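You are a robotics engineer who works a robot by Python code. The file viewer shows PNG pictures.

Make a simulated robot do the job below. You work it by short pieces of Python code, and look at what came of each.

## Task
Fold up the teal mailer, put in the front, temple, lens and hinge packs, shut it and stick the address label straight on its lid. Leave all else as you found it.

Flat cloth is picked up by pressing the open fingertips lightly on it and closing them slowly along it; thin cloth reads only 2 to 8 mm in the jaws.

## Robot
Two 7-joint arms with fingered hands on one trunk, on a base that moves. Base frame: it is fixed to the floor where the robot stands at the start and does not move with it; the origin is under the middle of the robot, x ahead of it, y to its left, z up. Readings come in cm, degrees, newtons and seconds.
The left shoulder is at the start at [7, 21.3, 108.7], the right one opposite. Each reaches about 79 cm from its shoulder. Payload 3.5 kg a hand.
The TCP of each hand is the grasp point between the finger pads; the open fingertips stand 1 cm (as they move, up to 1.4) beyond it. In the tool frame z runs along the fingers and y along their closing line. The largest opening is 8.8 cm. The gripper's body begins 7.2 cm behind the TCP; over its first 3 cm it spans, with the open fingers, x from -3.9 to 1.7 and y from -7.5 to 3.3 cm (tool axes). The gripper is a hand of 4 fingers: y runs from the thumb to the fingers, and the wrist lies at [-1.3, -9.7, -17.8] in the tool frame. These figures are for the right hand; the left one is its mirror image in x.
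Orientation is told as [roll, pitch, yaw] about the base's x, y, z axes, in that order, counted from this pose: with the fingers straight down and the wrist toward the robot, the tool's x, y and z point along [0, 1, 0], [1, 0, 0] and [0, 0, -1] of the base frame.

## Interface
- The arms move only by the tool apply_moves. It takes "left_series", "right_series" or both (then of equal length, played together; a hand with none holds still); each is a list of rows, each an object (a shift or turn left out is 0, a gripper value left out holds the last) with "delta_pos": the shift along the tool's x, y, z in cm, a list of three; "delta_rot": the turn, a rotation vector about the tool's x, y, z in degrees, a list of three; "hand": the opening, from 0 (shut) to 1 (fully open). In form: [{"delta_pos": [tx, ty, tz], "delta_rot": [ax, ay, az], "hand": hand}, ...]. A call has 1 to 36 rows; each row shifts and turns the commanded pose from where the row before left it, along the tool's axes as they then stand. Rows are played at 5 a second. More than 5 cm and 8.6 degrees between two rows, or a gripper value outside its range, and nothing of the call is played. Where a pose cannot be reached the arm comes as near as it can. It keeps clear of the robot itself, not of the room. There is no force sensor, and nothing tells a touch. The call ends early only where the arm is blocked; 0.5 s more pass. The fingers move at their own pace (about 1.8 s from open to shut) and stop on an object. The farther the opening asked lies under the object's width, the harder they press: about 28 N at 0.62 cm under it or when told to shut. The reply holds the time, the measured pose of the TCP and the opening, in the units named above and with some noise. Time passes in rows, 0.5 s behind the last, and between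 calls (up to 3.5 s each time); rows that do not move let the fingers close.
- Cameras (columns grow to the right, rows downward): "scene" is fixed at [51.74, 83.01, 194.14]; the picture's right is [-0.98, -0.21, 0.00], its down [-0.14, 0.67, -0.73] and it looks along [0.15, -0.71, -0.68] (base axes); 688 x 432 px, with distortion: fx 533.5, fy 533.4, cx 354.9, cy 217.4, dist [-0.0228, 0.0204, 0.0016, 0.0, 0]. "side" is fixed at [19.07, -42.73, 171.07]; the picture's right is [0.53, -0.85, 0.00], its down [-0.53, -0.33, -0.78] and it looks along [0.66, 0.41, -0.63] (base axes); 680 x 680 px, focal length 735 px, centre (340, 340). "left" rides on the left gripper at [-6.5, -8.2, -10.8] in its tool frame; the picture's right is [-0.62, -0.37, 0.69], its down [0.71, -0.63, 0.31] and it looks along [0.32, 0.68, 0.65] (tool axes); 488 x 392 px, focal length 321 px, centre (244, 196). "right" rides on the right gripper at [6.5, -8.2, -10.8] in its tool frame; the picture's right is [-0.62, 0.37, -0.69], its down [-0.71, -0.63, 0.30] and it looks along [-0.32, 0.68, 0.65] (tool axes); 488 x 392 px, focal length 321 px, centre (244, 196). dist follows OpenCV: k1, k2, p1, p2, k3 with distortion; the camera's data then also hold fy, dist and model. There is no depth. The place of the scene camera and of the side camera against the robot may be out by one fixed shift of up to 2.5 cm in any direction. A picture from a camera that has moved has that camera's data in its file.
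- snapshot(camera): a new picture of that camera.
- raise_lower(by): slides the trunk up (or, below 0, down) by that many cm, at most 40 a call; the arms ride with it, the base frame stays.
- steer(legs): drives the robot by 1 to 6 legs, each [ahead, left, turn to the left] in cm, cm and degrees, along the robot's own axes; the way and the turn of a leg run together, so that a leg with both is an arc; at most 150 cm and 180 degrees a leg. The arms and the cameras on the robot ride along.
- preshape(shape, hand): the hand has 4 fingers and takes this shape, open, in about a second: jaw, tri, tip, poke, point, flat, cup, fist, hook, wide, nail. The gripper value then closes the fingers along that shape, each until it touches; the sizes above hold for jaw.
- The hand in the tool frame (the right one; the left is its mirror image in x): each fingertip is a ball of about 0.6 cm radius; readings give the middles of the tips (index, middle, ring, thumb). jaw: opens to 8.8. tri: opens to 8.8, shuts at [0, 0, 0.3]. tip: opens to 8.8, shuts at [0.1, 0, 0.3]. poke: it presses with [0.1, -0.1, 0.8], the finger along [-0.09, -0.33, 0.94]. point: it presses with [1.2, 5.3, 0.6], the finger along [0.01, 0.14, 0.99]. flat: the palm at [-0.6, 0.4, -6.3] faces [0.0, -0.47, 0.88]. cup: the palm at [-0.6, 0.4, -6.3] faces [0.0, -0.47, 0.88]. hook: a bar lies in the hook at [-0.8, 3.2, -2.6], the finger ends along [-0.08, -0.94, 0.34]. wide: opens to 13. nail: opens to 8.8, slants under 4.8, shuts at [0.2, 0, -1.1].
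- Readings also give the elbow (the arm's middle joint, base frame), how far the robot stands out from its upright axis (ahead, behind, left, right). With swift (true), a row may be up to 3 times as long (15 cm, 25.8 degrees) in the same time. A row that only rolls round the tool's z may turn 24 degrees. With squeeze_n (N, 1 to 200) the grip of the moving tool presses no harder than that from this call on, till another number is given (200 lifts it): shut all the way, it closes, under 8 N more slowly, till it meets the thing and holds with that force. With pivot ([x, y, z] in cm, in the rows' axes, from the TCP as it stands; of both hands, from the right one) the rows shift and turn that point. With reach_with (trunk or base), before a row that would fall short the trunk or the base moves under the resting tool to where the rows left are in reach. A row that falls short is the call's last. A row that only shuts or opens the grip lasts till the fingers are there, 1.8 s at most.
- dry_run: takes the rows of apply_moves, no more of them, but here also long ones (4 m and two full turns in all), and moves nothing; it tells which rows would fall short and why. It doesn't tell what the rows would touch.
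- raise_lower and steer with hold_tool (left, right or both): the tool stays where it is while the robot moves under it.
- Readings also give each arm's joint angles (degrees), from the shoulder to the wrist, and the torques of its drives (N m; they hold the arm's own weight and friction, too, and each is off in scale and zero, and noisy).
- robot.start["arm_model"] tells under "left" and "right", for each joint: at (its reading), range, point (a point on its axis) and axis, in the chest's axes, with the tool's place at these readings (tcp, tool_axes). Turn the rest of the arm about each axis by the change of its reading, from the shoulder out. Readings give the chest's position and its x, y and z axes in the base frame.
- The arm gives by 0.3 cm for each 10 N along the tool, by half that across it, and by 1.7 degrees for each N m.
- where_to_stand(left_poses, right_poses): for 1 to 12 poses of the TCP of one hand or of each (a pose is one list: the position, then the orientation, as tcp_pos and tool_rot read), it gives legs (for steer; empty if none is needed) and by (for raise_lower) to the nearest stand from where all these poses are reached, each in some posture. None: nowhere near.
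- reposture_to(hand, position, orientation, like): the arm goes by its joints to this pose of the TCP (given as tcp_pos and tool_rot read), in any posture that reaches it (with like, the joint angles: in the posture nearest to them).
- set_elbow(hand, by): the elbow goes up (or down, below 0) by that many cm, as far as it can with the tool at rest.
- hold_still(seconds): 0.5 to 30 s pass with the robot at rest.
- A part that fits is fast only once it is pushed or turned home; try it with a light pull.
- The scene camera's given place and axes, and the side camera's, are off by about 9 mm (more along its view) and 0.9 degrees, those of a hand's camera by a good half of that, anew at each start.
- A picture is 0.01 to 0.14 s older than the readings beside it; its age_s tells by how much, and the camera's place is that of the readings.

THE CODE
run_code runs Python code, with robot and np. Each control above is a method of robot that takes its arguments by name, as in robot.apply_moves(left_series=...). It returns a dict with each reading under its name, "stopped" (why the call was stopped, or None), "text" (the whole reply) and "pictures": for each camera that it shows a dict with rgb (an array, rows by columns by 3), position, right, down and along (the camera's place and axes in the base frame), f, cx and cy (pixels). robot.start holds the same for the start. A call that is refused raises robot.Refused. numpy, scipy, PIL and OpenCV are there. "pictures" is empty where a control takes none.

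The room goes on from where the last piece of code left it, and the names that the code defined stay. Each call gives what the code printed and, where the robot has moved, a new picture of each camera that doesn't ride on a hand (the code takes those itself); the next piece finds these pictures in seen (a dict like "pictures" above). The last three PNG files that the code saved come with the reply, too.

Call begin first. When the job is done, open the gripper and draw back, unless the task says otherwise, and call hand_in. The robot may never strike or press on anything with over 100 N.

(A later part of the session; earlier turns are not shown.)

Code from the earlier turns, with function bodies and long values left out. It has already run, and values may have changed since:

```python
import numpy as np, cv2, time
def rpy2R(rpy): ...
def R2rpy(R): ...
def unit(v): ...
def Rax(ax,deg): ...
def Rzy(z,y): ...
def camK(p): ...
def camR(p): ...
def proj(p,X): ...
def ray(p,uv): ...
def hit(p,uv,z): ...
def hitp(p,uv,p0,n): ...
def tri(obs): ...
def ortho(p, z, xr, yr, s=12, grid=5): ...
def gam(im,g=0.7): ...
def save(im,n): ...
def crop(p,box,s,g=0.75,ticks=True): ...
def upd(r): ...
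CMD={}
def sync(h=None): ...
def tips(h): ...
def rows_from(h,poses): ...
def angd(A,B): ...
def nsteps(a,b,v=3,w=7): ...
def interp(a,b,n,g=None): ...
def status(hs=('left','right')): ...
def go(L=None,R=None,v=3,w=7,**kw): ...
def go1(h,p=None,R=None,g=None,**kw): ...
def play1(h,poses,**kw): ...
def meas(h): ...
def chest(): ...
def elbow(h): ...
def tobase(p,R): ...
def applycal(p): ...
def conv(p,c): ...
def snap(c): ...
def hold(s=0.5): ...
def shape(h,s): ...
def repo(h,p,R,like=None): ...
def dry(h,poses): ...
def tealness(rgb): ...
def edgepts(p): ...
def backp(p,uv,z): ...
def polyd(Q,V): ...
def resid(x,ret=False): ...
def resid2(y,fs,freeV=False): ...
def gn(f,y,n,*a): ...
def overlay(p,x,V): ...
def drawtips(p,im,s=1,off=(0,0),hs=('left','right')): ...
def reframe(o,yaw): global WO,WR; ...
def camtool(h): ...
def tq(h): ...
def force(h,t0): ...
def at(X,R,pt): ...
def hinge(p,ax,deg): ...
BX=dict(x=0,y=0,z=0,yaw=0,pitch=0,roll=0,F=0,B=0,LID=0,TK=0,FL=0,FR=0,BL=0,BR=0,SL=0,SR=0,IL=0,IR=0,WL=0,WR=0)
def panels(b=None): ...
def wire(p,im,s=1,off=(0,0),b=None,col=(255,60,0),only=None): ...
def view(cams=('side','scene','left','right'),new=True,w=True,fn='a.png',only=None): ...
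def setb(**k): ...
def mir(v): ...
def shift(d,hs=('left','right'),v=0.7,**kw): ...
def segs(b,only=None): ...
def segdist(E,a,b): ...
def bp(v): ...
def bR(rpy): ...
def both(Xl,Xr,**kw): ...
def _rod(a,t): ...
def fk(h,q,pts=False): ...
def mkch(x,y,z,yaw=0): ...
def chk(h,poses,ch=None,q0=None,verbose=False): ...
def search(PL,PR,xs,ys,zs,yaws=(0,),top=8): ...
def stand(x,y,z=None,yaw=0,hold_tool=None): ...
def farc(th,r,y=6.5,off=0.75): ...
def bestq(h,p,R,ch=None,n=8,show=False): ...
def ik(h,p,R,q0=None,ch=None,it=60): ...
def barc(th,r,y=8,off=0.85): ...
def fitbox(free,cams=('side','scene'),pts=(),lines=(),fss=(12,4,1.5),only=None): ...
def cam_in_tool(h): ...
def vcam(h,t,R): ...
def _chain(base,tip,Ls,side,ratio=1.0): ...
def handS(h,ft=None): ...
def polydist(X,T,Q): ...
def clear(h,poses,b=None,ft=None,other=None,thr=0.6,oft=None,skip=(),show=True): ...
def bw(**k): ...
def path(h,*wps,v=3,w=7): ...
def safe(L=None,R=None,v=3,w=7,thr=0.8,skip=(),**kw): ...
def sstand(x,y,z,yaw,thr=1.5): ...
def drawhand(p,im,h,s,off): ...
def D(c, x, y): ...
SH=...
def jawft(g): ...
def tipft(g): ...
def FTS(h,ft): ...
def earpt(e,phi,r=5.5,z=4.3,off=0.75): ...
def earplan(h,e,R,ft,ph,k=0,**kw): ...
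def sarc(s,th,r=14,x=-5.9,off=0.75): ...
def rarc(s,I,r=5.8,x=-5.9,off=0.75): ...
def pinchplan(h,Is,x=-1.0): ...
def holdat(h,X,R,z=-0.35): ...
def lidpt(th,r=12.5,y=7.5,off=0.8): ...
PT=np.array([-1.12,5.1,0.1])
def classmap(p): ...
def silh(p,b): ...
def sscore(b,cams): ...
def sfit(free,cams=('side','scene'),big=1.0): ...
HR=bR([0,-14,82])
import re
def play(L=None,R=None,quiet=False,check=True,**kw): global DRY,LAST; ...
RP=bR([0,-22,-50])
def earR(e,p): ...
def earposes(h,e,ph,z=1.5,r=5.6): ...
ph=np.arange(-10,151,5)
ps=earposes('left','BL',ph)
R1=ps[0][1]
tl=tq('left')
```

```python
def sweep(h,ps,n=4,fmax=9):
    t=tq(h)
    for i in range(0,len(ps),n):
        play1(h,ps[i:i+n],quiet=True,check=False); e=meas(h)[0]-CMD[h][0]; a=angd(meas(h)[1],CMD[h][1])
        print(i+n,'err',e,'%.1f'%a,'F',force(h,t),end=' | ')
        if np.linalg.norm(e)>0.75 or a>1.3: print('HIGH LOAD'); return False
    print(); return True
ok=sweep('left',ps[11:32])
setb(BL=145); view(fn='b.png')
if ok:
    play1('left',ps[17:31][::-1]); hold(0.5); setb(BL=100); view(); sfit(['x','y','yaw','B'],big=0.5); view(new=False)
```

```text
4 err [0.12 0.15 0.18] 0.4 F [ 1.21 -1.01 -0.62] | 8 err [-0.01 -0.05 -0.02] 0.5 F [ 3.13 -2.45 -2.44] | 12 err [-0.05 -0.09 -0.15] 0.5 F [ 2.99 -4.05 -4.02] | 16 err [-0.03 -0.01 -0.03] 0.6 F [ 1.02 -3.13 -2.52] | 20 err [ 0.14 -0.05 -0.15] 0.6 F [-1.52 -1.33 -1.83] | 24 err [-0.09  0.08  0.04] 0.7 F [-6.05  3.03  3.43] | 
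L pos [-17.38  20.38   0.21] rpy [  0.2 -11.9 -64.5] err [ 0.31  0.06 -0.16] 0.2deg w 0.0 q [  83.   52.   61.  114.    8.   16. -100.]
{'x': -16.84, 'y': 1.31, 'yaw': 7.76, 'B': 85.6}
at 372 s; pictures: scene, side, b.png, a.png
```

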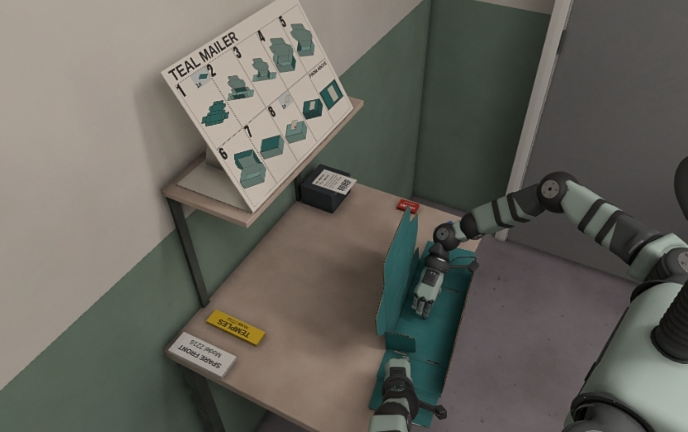

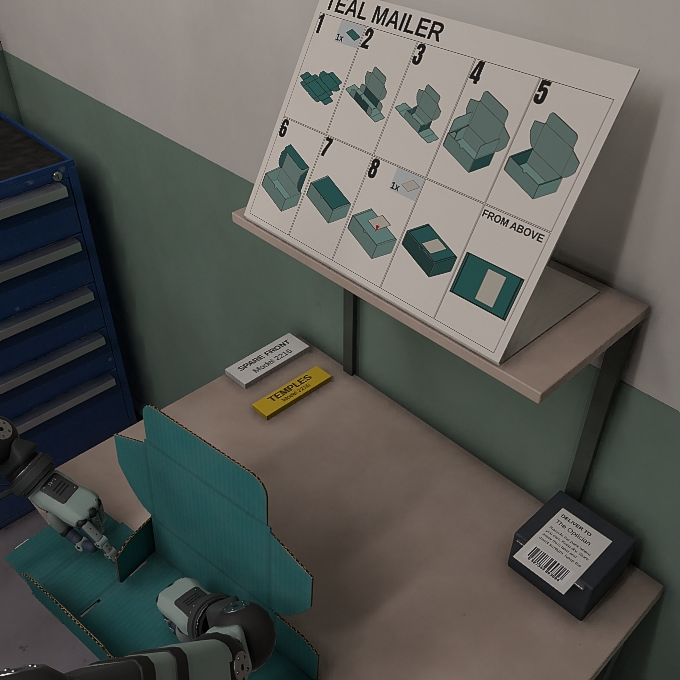

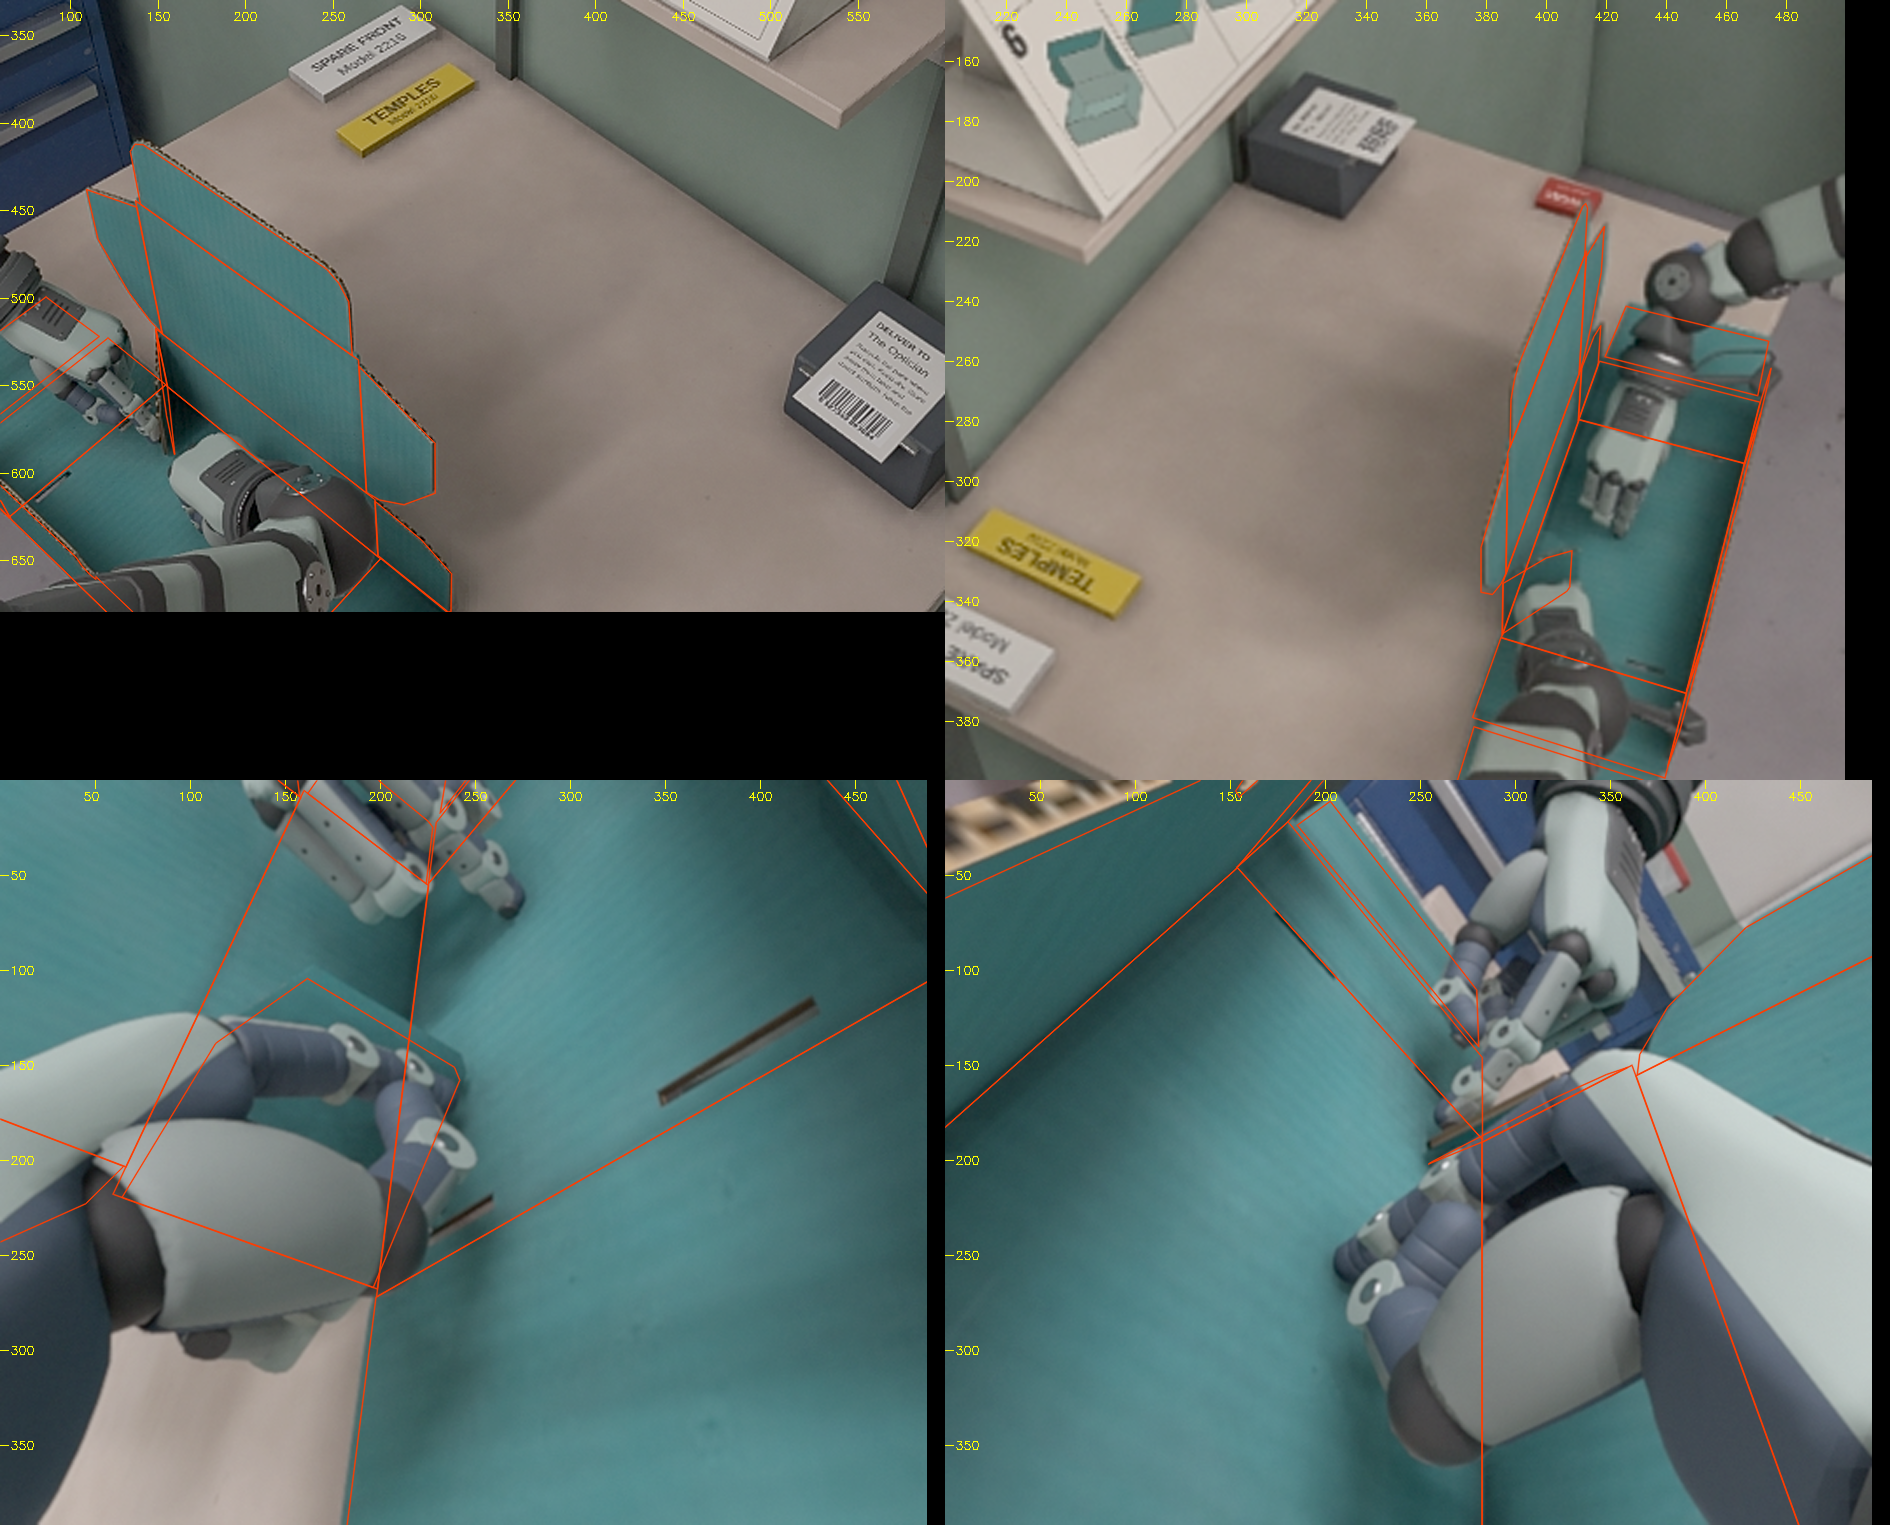

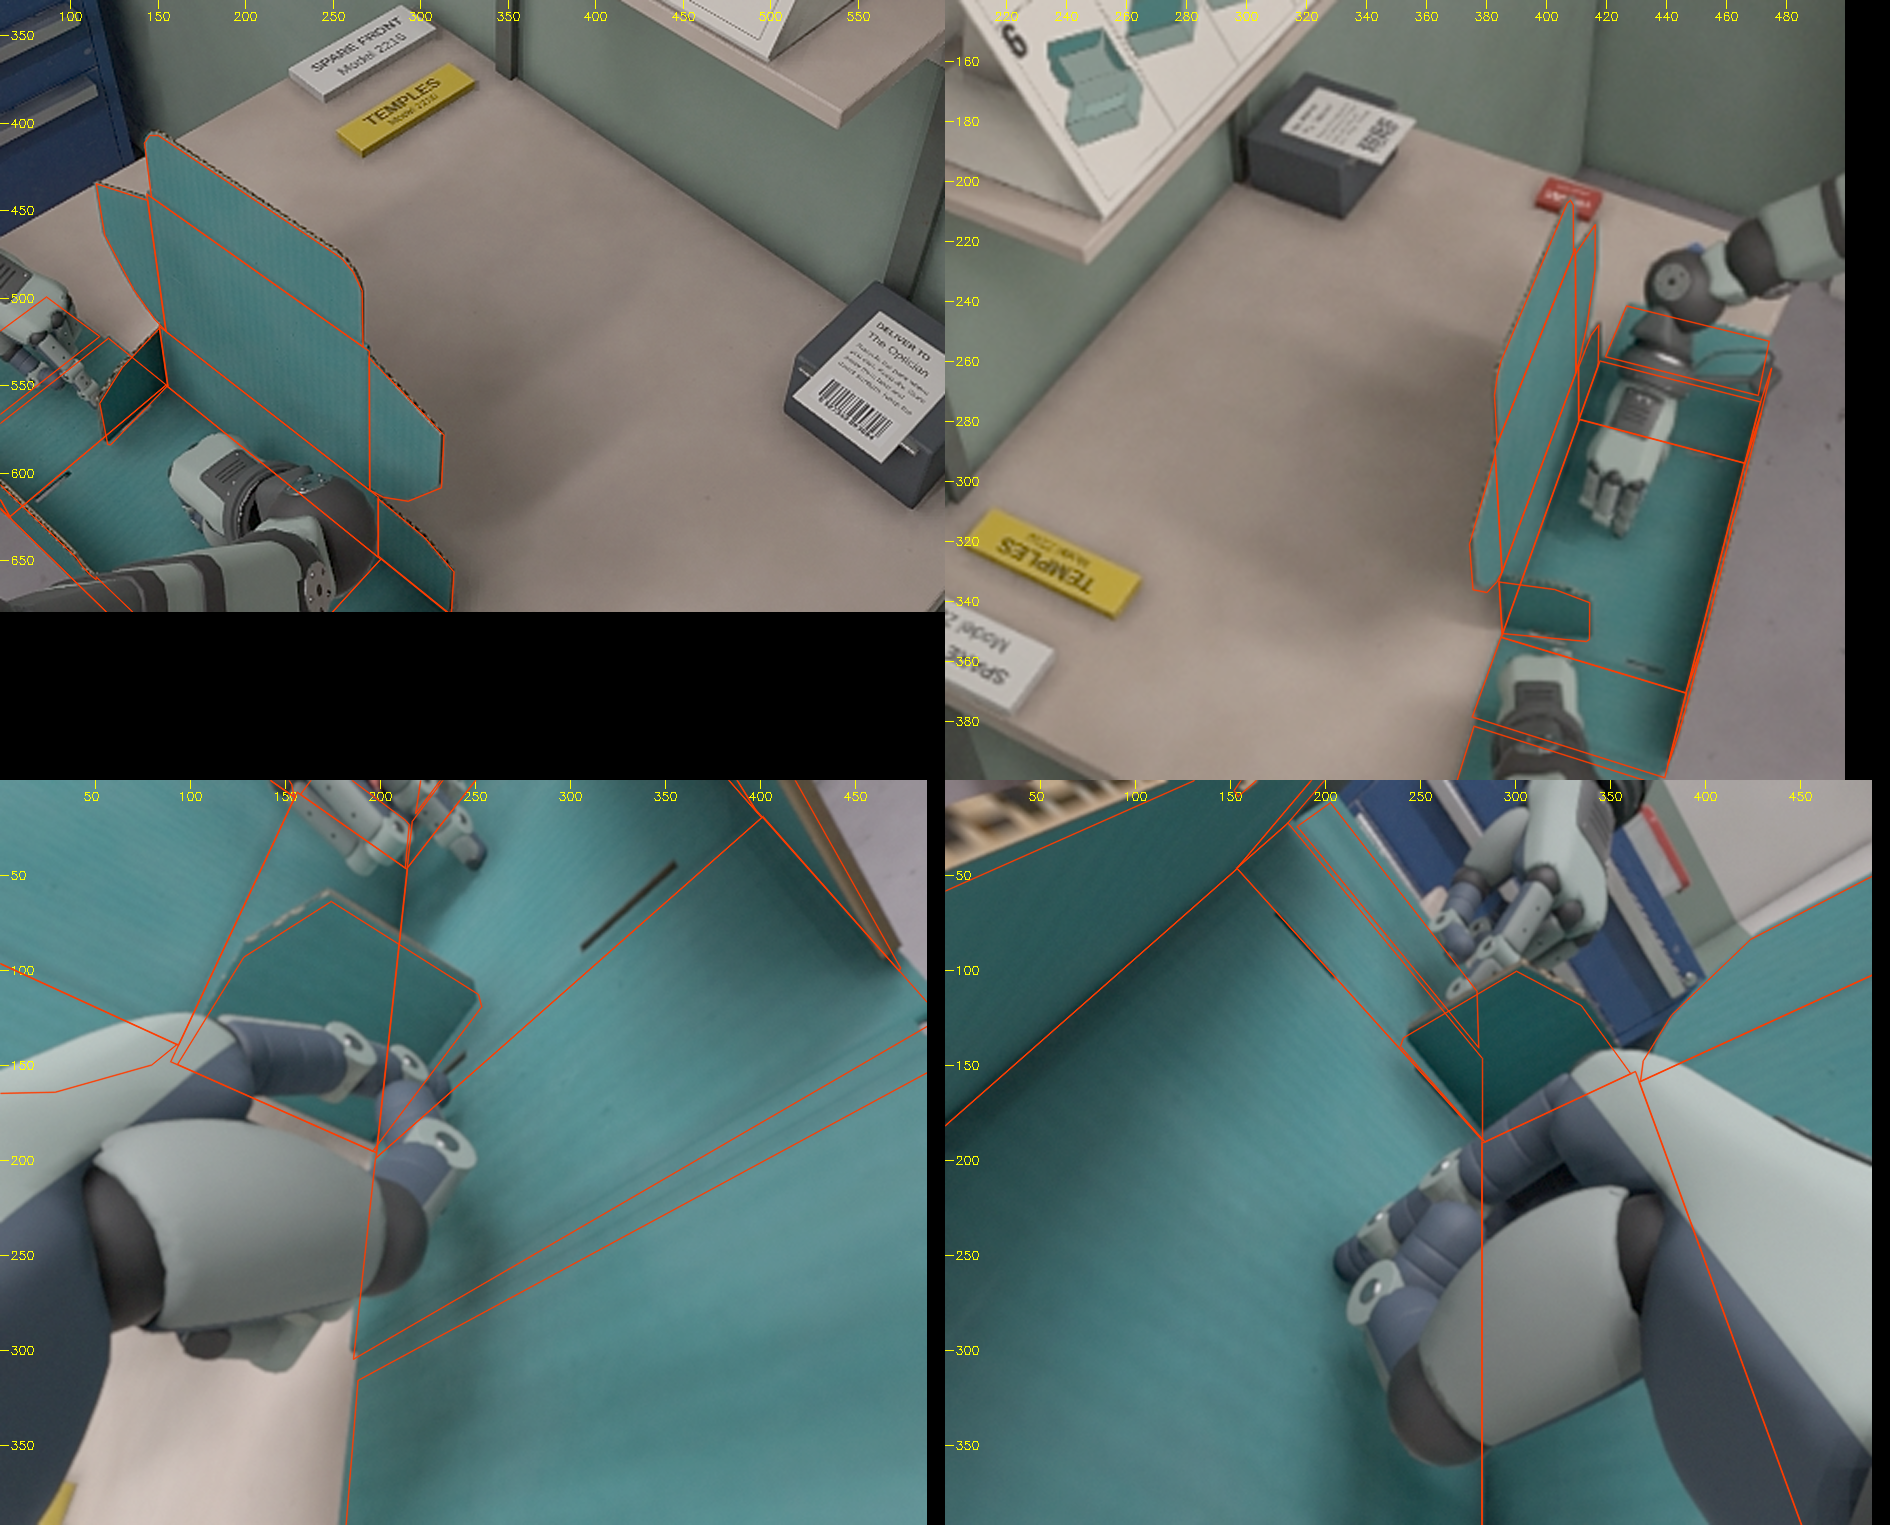

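```python
setb(BL=101)
def Rgen(s,yw,pt,ro): return Rax([0,0,1],BX['yaw'])@Rax([0,1,0],ro)@rpy2R([0,pt,-s*yw])
def minclear(h,pose,b,ign,ft=None):
    res=clear(h,[pose],b,ft=ft,thr=3,show=False)
    v=[(x[0],k) for k,x in res.items() if not ign(k)]
    return min(v) if v else (3,None)
for phi in (-10,10,45,90,115,140):
    out=[]
    for yw in (50,60,70,80,90,100):
        for ro in (-24,-12,0):
            for z in (1.5,2.5):
                R=Rgen(1,yw,-12,ro); pose=(at(earpt('FL',phi,z=z,r=5.6),R,PT),R)
                m=minclear('left',pose,bw(FL=max(0,phi),F=89),lambda k:(k[0]=='FL' and k[1] in('index','indextip')) or k[1]=='indextip')
                out.append((m[0],yw,ro,z,m[1]))
    out.sort(key=lambda r:-r[0]); print(phi,[o for o in out if o[3]==1.5][:7])
```

```text
-10 [(2.8, 50, -24, 1.5, ('SL', 'index')), (2.8, 60, -24, 1.5, ('SL', 'index')), (2.8, 70, -24, 1.5, ('SL', 'index')), (2.7, 50, -12, 1.5, ('SL', 'index')), (2.7, 60, -12, 1.5, ('SL', 'index')), (2.6, 50, 0, 1.5, ('SL', 'index')), (2.6, 60, 0, 1.5, ('FL', 'middle'))]
10 [(2.2, 50, 0, 1.5, ('SL', 'index')), (2.2, 60, 0, 1.5, ('SL', 'index')), (2.1, 50, -24, 1.5, ('SL', 'index')), (2.1, 50, -12, 1.5, ('SL', 'index')), (2.1, 60, -24, 1.5, ('SL', 'index')), (2.1, 60, -12, 1.5, ('SL', 'index')), (2.1, 70, -12, 1.5, ('SL', 'index'))]
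45 [(1.8, 100, -24, 1.5, ('IL', 'thumb')), (1.8, 100, -12, 1.5, ('IL', 'thumb')), (1.7, 50, 0, 1.5, ('IL', 'thumb')), (1.7, 60, 0, 1.5, ('IL', 'thumb')), (1.7, 70, 0, 1.5, ('IL', 'thumb')), (1.7, 80, 0, 1.5, ('IL', 'thumb')), (1.7, 90, 0, 1.5, ('IL', 'thumb'))]
90 [(1.8, 100, -24, 1.5, ('SL', 'thumb')), (1.8, 100, -12, 1.5, ('SL', 'thumb')), (1.7, 50, 0, 1.5, ('SL', 'thumb')), (1.7, 60, 0, 1.5, ('SL', 'thumb')), (1.7, 70, 0, 1.5, ('SL', 'thumb')), (1.7, 80, 0, 1.5, ('SL', 'thumb')), (1.7, 90, 0, 1.5, ('SL', 'thumb'))]
115 [(1.8, 100, -24, 1.5, ('SL', 'thumb')), (1.8, 100, -12, 1.5, ('SL', 'thumb')), (1.7, 70, 0, 1.5, ('SL', 'thumb')), (1.7, 80, 0, 1.5, ('SL', 'thumb')), (1.7, 90, 0, 1.5, ('SL', 'thumb')), (1.6, 90, -12, 1.5, ('SL', 'thumb')), (1.6, 100, 0, 1.5, ('BL', 'ring'))]
140 [(1.4, 90, -12, 1.5, ('FL', 'thumbtip')), (1.4, 100, -24, 1.5, ('BL', 'ring')), (1.2, 80, 0, 1.5, ('FL', 'thumbtip')), (1.1, 90, -24, 1.5, ('FL', 'thumbtip')), (0.9, 80, -12, 1.5, ('FL', 'thumbtip')), (0.9, 90, 0, 1.5, ('BL', 'ring')), (0.8, 100, -12, 1.5, ('BL', 'ring'))]
at 372 s; pictures: none, as the robot has not moved
```

```python
import inspect
names=['upd','meas','sync','tips','status','at','bp','bR','go','go1','play','play1','path','safe','shift','sweep','holdat','shape','hold','repo','sstand','_stand','search','chk','ik','bestq','tq','force','snap','view','D','sfit','fitbox','setb','bw','panels','clear','minclear','handS','ortho','crop','save','tri','hit','hitp','proj','vcam','earpt','earR','earposes','Rgen','lidpt','farc','barc','sarc','rarc','pinchplan','FTS','jawft','tipft']
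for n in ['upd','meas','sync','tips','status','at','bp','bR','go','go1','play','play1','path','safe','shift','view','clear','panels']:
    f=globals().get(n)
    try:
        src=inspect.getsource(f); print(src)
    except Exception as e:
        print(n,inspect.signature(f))
status()
view(new=True)
```

```text
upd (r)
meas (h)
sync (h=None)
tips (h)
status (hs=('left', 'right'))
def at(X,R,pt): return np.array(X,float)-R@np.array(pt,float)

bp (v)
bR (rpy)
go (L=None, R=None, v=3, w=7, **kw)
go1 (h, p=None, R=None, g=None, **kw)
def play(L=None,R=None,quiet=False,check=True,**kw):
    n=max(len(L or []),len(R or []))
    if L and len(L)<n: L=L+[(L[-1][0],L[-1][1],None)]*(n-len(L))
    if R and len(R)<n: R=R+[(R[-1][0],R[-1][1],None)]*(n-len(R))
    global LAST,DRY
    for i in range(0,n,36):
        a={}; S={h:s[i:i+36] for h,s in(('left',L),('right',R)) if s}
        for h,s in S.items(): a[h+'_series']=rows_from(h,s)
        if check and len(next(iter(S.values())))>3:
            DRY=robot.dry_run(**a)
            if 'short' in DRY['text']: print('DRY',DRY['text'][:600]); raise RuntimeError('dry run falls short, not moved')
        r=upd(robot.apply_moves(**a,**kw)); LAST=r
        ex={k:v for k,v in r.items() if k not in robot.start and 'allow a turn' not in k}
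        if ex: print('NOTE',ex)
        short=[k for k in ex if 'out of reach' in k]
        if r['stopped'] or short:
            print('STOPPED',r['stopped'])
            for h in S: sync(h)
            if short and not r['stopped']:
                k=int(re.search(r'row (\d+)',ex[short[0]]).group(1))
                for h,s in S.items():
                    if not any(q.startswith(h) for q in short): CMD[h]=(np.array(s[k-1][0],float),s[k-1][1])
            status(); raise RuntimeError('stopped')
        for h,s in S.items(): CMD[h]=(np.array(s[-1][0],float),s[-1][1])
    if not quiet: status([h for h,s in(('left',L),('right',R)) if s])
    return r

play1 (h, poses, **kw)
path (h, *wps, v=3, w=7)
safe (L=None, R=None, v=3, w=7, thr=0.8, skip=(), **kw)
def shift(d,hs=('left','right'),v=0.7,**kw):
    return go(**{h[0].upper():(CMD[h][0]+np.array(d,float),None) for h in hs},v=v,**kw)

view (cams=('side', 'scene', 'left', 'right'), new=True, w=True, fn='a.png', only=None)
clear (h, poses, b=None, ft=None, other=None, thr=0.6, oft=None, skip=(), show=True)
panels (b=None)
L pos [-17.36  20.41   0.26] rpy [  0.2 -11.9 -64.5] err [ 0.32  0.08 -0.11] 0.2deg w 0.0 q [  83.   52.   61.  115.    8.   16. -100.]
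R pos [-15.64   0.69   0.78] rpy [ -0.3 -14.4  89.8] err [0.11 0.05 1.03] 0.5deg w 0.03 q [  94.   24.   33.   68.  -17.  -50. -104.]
at 372 s; pictures: a.png
```

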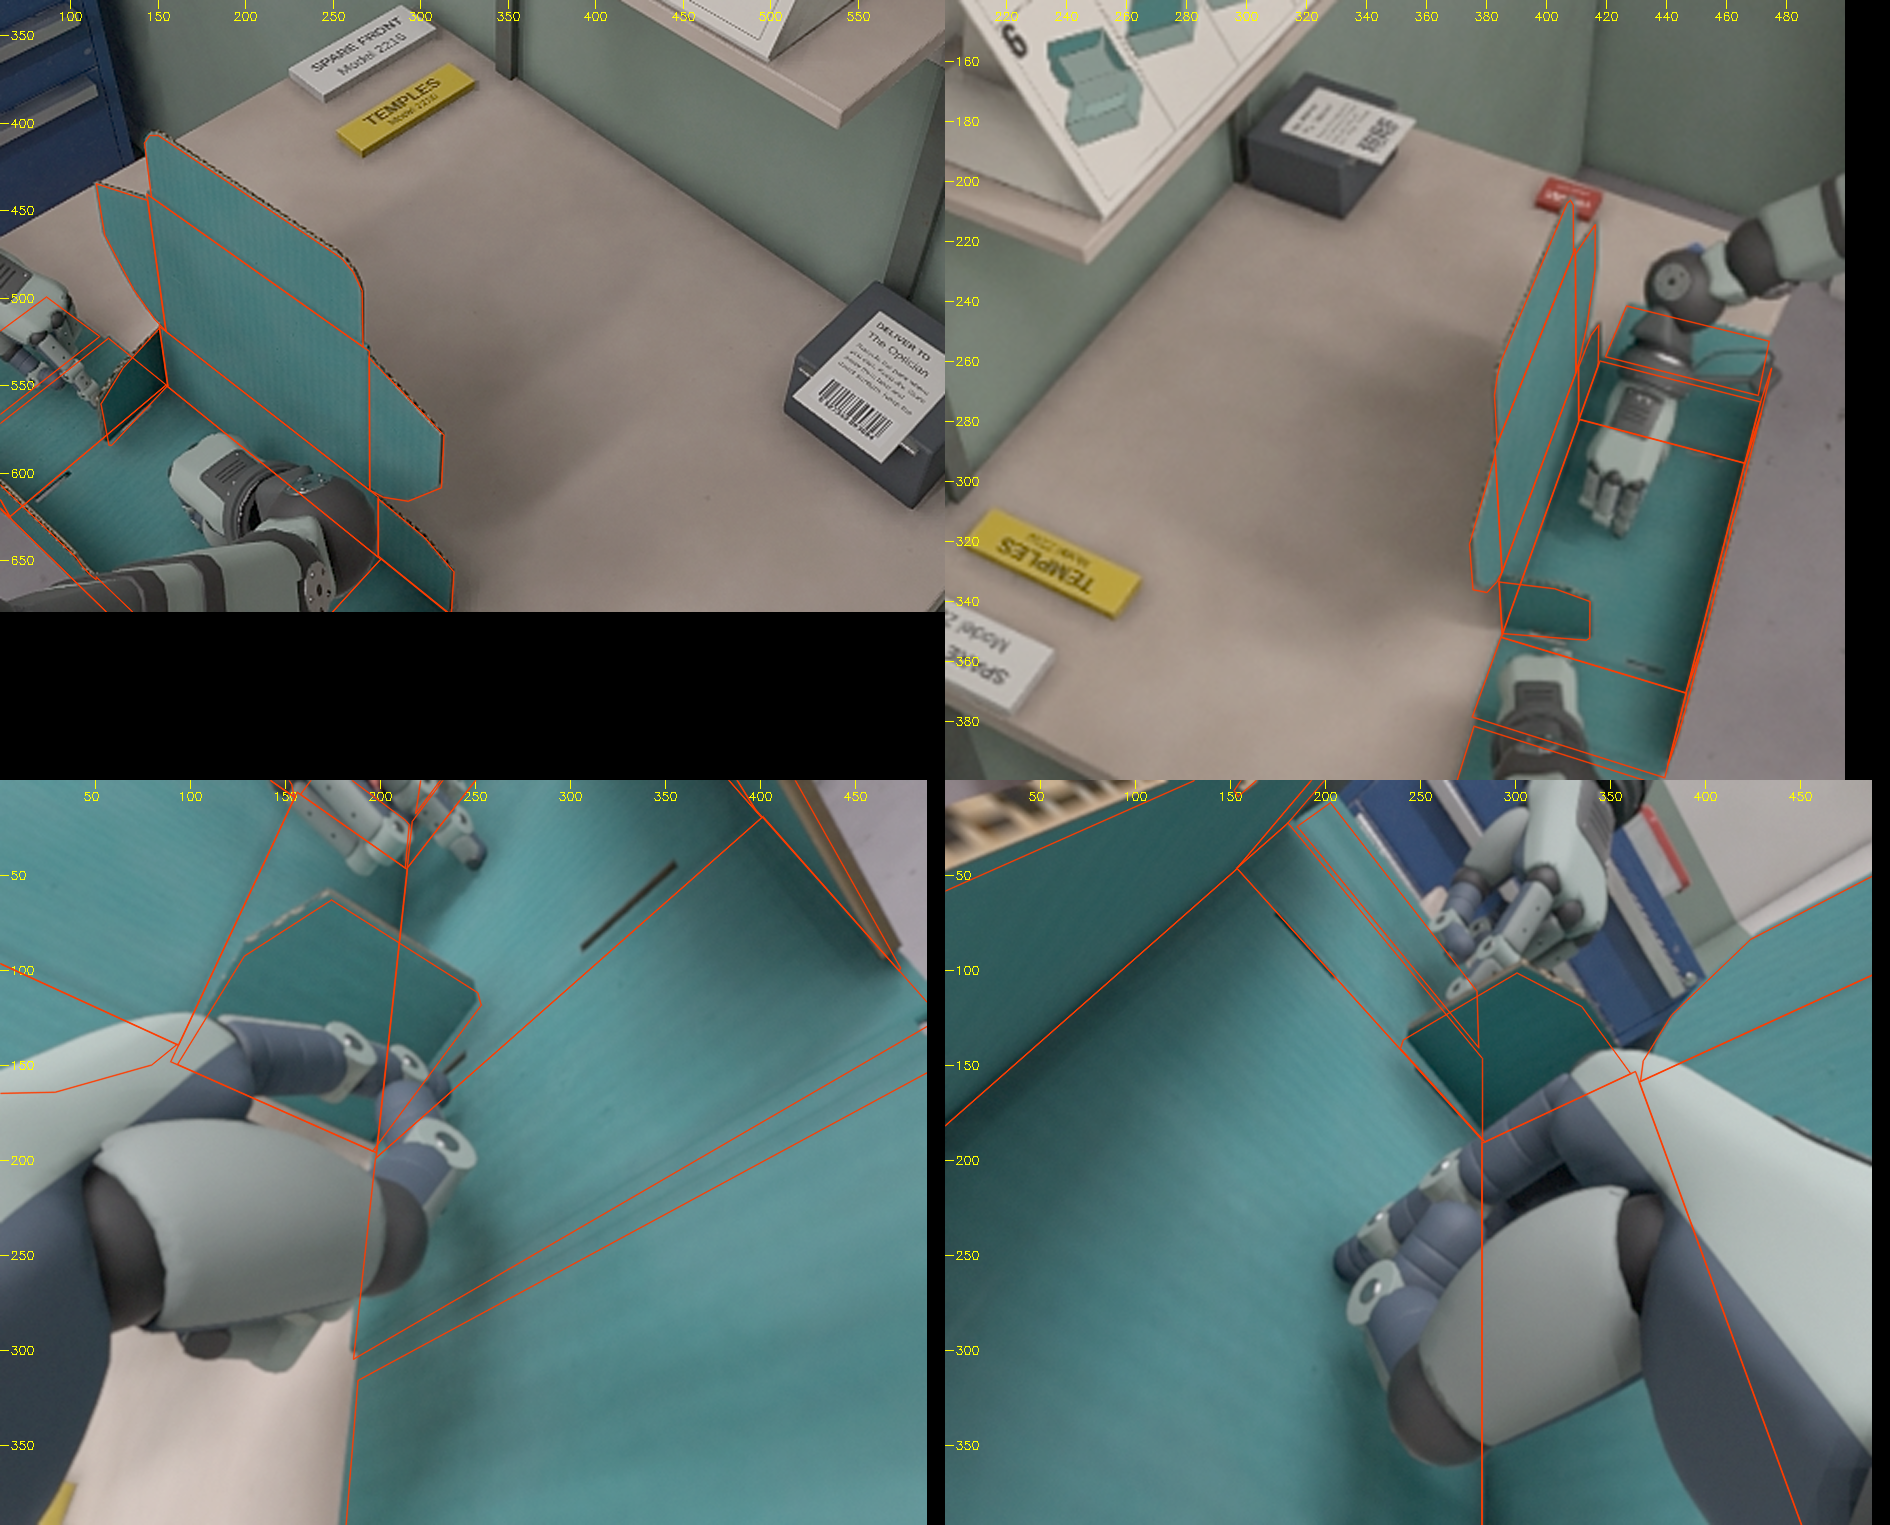

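```python
def earR2(e,p):
    s=1 if e[1]=='L' else -1
    if e[0]=='B': return earR(e,p)
    return Rgen(s,np.interp(p,[0,90],[72,90]),-12,-12)
def earposes2(h,e,ph,z=1.5,r=5.6):
    P=PT*[1 if h=='left' else -1,1,1]
    return [(at(earpt(e,p,z=z,r=r),earR2(e,p),P),earR2(e,p)) for p in ph]
for p in (-12,0,20,45,70,90,110,125,138):
    b=dict(BX); b['FL']=max(p,0)
    ps=earposes2('left','FL',[p])
    res=clear('left',ps,b,ft=FTS('left','point'),thr=1.5,show=False)
    print(p,ps[0][0].round(1),R2rpy(ps[0][1]).round(0),{k:np.round(v[0],2) for k,v in res.items()})
print(chk('left',earposes2('left','FL',range(-12,140,10)),verbose=True))
import dis
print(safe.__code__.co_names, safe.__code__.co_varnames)
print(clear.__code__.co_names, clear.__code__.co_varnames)
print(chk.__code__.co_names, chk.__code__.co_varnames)
print({k:np.round(v[1],1).tolist() for k,v in panels(dict(BX,x=0,y=0,yaw=0,F=90,B=90,BL=90)).items() if k in('BL','FL','IL','SL','WL','TK','LID')}, list(panels().keys()))
```

```text
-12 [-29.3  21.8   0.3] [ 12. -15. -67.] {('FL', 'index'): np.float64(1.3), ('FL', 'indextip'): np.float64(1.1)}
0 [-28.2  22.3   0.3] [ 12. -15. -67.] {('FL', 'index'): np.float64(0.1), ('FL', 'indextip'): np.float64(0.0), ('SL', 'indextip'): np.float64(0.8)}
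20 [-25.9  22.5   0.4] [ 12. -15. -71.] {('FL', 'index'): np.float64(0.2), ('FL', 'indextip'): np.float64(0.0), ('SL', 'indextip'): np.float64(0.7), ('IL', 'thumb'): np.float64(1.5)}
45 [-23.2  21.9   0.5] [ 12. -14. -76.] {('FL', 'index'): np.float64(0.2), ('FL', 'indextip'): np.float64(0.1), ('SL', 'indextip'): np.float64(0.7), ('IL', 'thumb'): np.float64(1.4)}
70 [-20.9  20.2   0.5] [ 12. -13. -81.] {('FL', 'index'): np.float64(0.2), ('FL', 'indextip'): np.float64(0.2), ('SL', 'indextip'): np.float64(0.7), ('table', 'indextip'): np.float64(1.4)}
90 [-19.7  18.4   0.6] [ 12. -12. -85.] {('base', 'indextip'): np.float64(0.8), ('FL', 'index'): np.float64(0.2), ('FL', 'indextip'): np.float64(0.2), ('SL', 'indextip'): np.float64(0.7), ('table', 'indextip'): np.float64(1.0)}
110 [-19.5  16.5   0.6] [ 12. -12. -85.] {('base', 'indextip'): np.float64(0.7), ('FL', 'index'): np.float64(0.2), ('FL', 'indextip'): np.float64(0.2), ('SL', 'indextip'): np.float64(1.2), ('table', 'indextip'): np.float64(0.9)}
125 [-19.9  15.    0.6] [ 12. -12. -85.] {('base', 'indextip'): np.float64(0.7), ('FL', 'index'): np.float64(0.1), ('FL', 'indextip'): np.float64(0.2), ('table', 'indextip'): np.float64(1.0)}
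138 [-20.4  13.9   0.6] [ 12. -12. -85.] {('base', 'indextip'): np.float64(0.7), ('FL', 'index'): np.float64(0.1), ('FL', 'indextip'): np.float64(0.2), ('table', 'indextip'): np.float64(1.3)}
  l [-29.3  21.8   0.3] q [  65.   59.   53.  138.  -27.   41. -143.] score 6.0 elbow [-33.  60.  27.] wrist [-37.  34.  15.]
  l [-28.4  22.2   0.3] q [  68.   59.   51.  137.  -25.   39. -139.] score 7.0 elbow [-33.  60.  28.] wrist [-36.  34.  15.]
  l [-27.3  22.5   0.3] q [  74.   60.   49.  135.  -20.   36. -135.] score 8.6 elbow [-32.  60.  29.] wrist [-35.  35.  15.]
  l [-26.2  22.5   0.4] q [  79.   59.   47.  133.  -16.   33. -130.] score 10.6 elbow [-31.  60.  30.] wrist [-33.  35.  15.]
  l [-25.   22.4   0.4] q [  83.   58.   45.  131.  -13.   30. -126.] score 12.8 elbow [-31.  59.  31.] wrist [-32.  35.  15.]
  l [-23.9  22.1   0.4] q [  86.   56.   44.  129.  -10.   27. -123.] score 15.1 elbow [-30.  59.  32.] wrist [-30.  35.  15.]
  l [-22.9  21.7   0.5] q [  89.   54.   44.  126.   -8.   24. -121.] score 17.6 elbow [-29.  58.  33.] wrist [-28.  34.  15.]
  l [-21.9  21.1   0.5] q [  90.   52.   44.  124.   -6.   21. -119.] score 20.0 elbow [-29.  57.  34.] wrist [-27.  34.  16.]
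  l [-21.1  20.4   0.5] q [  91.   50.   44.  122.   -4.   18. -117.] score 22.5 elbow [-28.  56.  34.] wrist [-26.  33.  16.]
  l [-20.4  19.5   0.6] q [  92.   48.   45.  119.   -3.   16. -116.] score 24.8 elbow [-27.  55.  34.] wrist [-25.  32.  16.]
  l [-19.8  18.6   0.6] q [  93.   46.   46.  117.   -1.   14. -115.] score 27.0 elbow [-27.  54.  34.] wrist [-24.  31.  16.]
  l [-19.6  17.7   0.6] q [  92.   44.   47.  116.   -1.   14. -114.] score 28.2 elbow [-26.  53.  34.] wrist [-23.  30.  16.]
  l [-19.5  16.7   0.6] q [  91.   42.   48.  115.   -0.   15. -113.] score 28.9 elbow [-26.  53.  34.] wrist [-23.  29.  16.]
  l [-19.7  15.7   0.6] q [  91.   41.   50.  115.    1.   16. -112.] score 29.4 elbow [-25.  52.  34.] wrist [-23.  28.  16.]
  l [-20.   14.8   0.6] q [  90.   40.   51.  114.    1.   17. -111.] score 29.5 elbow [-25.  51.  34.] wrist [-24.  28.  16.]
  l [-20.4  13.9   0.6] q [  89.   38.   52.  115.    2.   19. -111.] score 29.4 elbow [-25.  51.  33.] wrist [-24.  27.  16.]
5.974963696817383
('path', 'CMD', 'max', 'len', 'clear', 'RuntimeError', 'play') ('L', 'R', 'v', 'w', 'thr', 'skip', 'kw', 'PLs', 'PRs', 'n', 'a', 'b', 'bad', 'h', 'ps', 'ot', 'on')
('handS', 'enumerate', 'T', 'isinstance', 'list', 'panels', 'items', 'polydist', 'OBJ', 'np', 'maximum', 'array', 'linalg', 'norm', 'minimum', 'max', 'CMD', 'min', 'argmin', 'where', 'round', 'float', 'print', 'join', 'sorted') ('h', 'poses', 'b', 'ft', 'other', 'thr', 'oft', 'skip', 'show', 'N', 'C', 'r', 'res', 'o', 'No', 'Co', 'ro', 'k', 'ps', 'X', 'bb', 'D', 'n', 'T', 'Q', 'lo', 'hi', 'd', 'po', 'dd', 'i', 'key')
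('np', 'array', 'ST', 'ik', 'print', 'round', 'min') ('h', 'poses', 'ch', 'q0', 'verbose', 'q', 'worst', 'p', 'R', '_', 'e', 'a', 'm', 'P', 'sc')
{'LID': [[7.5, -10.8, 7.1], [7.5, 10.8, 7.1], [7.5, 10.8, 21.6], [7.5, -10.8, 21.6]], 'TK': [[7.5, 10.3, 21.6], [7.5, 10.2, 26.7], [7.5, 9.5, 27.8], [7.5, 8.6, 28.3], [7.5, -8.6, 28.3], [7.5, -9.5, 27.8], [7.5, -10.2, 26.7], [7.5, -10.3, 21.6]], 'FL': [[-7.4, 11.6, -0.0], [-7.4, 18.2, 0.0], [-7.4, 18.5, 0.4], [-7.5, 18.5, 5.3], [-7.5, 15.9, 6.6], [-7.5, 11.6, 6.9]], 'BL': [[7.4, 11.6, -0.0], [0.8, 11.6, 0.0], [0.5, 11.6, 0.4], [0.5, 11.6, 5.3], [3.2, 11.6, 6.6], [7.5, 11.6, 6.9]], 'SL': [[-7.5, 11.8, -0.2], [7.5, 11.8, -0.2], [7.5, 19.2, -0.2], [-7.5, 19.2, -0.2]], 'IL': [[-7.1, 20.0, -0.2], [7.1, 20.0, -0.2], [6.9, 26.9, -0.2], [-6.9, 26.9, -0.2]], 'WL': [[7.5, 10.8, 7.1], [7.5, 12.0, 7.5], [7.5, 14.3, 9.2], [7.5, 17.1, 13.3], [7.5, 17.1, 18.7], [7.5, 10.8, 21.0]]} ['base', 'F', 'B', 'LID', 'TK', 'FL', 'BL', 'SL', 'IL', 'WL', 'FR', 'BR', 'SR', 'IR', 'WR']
at 372 s; pictures: none, as the robot has not moved
```

```python
p0,R0=CMD['left']
pa,Ra=earposes2('left','FL',[-12])[0]
wps=[(p0+[0,1.5,9],R0,None),(pa+[0,0,9],Ra,None),(pa,Ra,None)]
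ps=path('left',*wps)
print(chk('left',ps))
safe(L=wps,thr=0.4)
view()
```

```text
19.568840214920726
left FL-thumbtip 0.4@16
Traceback (most recent call last):
  File "code75", line 6, in <module>
    safe(L=wps,thr=0.4)
    ~~~~^^^^^^^^^^^^^^^
RuntimeError: not clear, nothing moved
at 372 s; pictures: none, as the robot has not moved
```

```python
wps=[(p0+[0,1.5,9],R0,None),(pa+[-1.5,1,9],Ra,None),(pa+[-1.5,1,1],Ra,None),(pa,Ra,None)]
ps=path('left',*wps)
print(chk('left',ps))
safe(L=wps,thr=0.5)
view()
```

```text
19.568840214920726
left FL-thumbtip 0.4@17
Traceback (most recent call last):
  File "code76", line 4, in <module>
    safe(L=wps,thr=0.5)
    ~~~~^^^^^^^^^^^^^^^
RuntimeError: not clear, nothing moved
at 372 s; pictures: none, as the robot has not moved
```

```python
print(len(ps)); print(SH['point'])
ft=FTS('left','point')
Rb=Rax([0,0,1],BX['yaw']); o=np.array([BX['x'],BX['y'],0])
def tob(X): return (np.array(X)-np.array([BX['x'],BX['y'],0]))@Rax([0,0,1],BX['yaw'])
for i,(p,R,g) in enumerate(ps):
    print(i,tob(p+R@ft[0]).round(1),tob(p+R@ft[3]).round(1))
print(tips('left'))
```

```text
18
[[1.13, 4.93, 0.2], [-0.82, -0.59, -4.74], [-2.08, -0.79, -5.19], [1.52, 2.62, -2.2]]
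0 [ 2.2 14.3  3.4] [ 1.  16.9  5.3]
1 [ 2.2 14.7  5.7] [ 1.  17.2  7.6]
2 [ 2.3 15.1  7.9] [ 1.1 17.6  9.8]
3 [ 2.3 15.5 10.2] [ 1.1 18.  12.1]
4 [ 0.9 15.5 10.3] [-0.  18.1 12.1]
5 [-0.5 15.5 10.4] [-1.2 18.3 12.1]
6 [-1.8 15.7 10.4] [-2.3 18.5 12.2]
7 [-3.2 15.9 10.4] [-3.4 18.7 12.2]
8 [-4.5 16.1 10.4] [-4.5 19.  12.2]
9 [-5.8 16.4 10.4] [-5.5 19.3 12.1]
10 [-7.1 16.8 10.4] [-6.5 19.6 12.1]
11 [-8.3 17.2 10.3] [-7.5 20.  12.1]
12 [-9.5 17.7 10.3] [-8.4 20.3 12.1]
13 [-10.6  18.2  10.2] [-9.3 20.7 12. ]
14 [-10.6  18.2   7.5] [-9.3 20.7  9.4]
15 [-10.6  18.2   4.9] [-9.3 20.7  6.7]
16 [-10.6  18.2   2.2] [-9.3 20.7  4. ]
17 [-9.2 17.   1.2] [-7.9 19.5  3. ]
[[-21.69  17.37   1.54]
 [-16.15  21.96   4.8 ]
 [-15.03  21.51   5.44]
 [-20.12  20.28   2.92]]
at 372 s; pictures: none, as the robot has not moved
```

```python
import types
used={}
def walk(co,acc):
    for nm in co.co_names: acc.add(nm)
    for c in co.co_consts:
        if isinstance(c,types.CodeType): walk(c,acc)
for k_,v_ in list(globals().items()):
    if isinstance(v_,types.FunctionType) and v_.__globals__ is globals():
        acc=set(); walk(v_.__code__,acc)
        for nm in acc:
            if nm in globals() and not isinstance(globals()[nm],(types.FunctionType,types.ModuleType)): used.setdefault(nm,[]).append(k_)
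for k_,v_ in used.items(): print(k_,v_[:6])
R0=np.array([[0,1,0],[1,0,0],[0,0,-1.]])
status(); print(tips('left')); print(CMD['left'][0],R2rpy(CMD['left'][1]),CMD['right'][0],R2rpy(CMD['right'][1]))
```

```text
R0 ['rpy2R', 'R2rpy']
Rot ['rpy2R', 'R2rpy', 'Rax', 'rows_from', 'angd', 'interp']
ST ['upd', 'meas', 'tips', 'status', 'chest', 'ik']
WR ['meas', 'chest', 'elbow', 'tobase', 'conv', 'reframe']
WO ['meas', 'chest', 'elbow', 'tobase', 'conv', 'reframe']
robot ['snap', 'play', 'hold', 'shape', 'repo', 'dry']
CMD ['sync', 'rows_from', 'status', 'play', 'go', 'repo']
LAST ['play']
DRY ['play']
_PT ['fk']
AM ['fk', 'ik', 'bestq']
_AX ['fk']
CAL ['applycal', 'resid']
PICS ['resid', 'reframe']
names ['resid']
EP ['resid']
V0 ['resid', 'resid2']
BX ['panels', 'setb', 'fitbox', 'bR', 'bw', 'pinchplan']
SC ['view', 'D']
BOXES ['view', 'D']
PV ['view', 'fitbox', 'sscore']
THl ['both']
THr ['both']
Rl ['both']
Rr ['both']
QN ['search', 'bestq']
CT ['vcam']
OBJ ['clear']
SH ['FTS']
PT ['earposes', 'earposes2']
L pos [-17.36  20.41   0.26] rpy [  0.2 -11.9 -64.5] err [ 0.32  0.08 -0.11] 0.2deg w 0.0 q [  83.   52.   61.  115.    8.   16. -100.]
R pos [-15.64   0.69   0.78] rpy [ -0.3 -14.4  89.8] err [0.11 0.05 1.03] 0.5deg w 0.03 q [  94.   24.   33.   68.  -17.  -50. -104.]
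[[-16.23  15.2    1.34]
 [-17.3   22.17   4.89]
 [-16.3   22.99   5.33]
 [-17.87  17.87   3.08]]
[-17.69  20.32   0.37] [ -0.   -12.   -64.54] [-15.75   0.64  -0.25] [  0.   -14.    89.67]
at 372 s; pictures: none, as the robot has not moved
```

```python
pc,Rc=CMD['left']
pa,Ra=earposes2('left','FL',[-12])[0]
wps=[(pc+[0,1.5,9],Rc,None),(pa+[0,0,9],Ra,None),(pa,Ra,None)]
ps=path('left',*wps)
print(chk('left',ps))
safe(L=wps,thr=0.5)
view()
```

```text
-16.68107667456993
DRY left hand would fall short: row 7, 8 (row 7: joint 4 at its end (1 is at the shoulder); short by 0.9 cm and 1.0 degrees; another posture of the arm reaches the last pose; with reach_with the robot looks for a place from which the rows are in reach)
left fingertips at the last pose, as now bent (base frame): [[43.8, 21.4, 83.6], [43.7, 28.5, 87.0], [44.8, 29.1, 87.7], [42.6, 24.4, 85.0]]
Traceback (most recent call last):
  File "code79", line 6, in <module>
    safe(L=wps,thr=0.5)
    ~~~~^^^^^^^^^^^^^^^
  File "code67", line 14, in play
    if 'short' in DRY['text']: print('DRY',DRY['text'][:600]); raise RuntimeError('dry run falls short, not moved')
                                                               ^^^^^^^^^^^^^^^^^^^^^^^^^^^^^^^^^^^^^^^^^^^^^^^^^^^^
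RuntimeError: dry run falls short, not moved
at 372 s; pictures: scene, side
```

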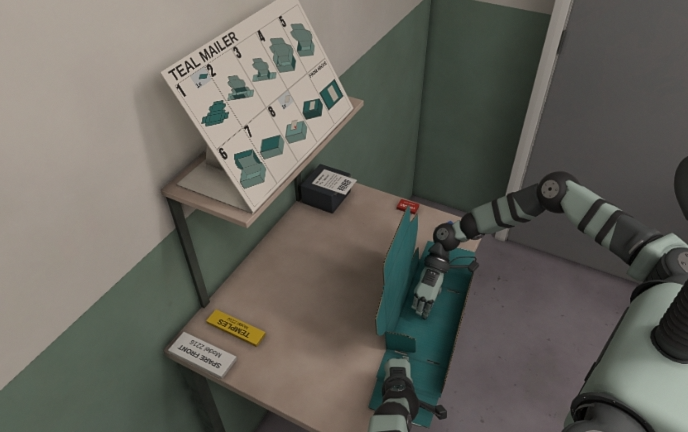

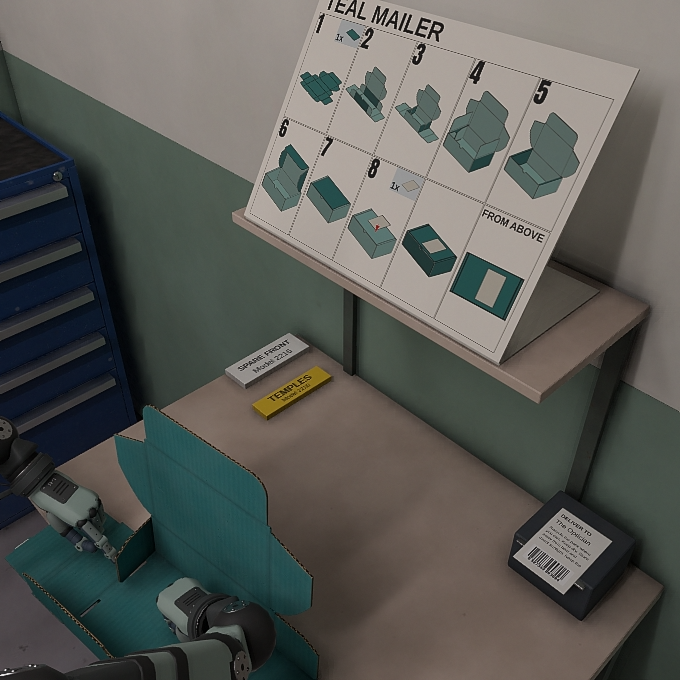

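```python
print(chest()[0])
Rm=Rgen(1,72,-12,-12)
wps=[(at(bp([-2,20.3,1.8]),Rm,PT),Rm,None),(at(bp([-8.8,20.3,1.5]),Rm,PT),Rm,None),(at(bp([-9.2,18.5,1.5]),Rm,PT),Rm,None),(pa,Ra,None)]
ps=path('left',*wps)
print(chk('left',ps,verbose=True))
clear('left',ps,thr=1.2)
```

```text
[-63.45  19.94  35.47]
  l [-19.3  22.3   0.4] q [  84.   57.   55.  120.    2.   20. -107.] score 23.6 elbow [-30.  59.  32.] wrist [-25.  35.  16.]
  l [-20.9  24.2   0.5] q [  84.   61.   50.  125.   -5.   24. -115.] score 18.6 elbow [-32.  60.  32.] wrist [-28.  36.  15.]
  l [-22.5  26.2   0.6] q [  84.   65.   46.  130.  -13.   25. -126.] score 14.2 elbow [-33.  62.  32.] wrist [-30.  38.  15.]
  l [-24.8  25.9   0.5] q [  82.   65.   43.  133.  -17.   29. -131.] score 10.9 elbow [-34.  62.  31.] wrist [-32.  38.  15.]
  l [-27.   25.6   0.4] q [  78.   65.   43.  136.  -22.   31. -136.] score 7.8 elbow [-34.  62.  30.] wrist [-35.  38.  15.]
  l [-29.3  25.3   0.3] q [  71.   66.   45.  139.  -27.   34. -143.] score 5.0 elbow [-35.  62.  29.] wrist [-37.  37.  15.]
  l [-29.4  23.4   0.3] q [  67.   62.   49.  139.  -28.   38. -144.] score 5.2 elbow [-34.  61.  28.] wrist [-37.  35.  15.]
  l [-29.3  21.8   0.3] q [  66.   58.   51.  138.  -28.   41. -143.] score 6.0 elbow [-32.  60.  27.] wrist [-37.  34.  15.]
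4.951716651269351
left FL-index 1.1@4; FL-indextip 1.0@6; IL-indextip 1.0@4; SL-indextip 1.0@0
at 372 s; pictures: none, as the robot has not moved
```

```python
safe(L=wps,thr=0.5,v=2)
view()
```

```text
L pos [-29.35  21.85   0.23] rpy [ 12.  -15.1 -66.9] err [-0.    0.01 -0.06] 0.4deg w 0.0 q [  62.   59.   56.  138.  -27.   41. -144.]
at 375 s; pictures: scene, side, a.png
```

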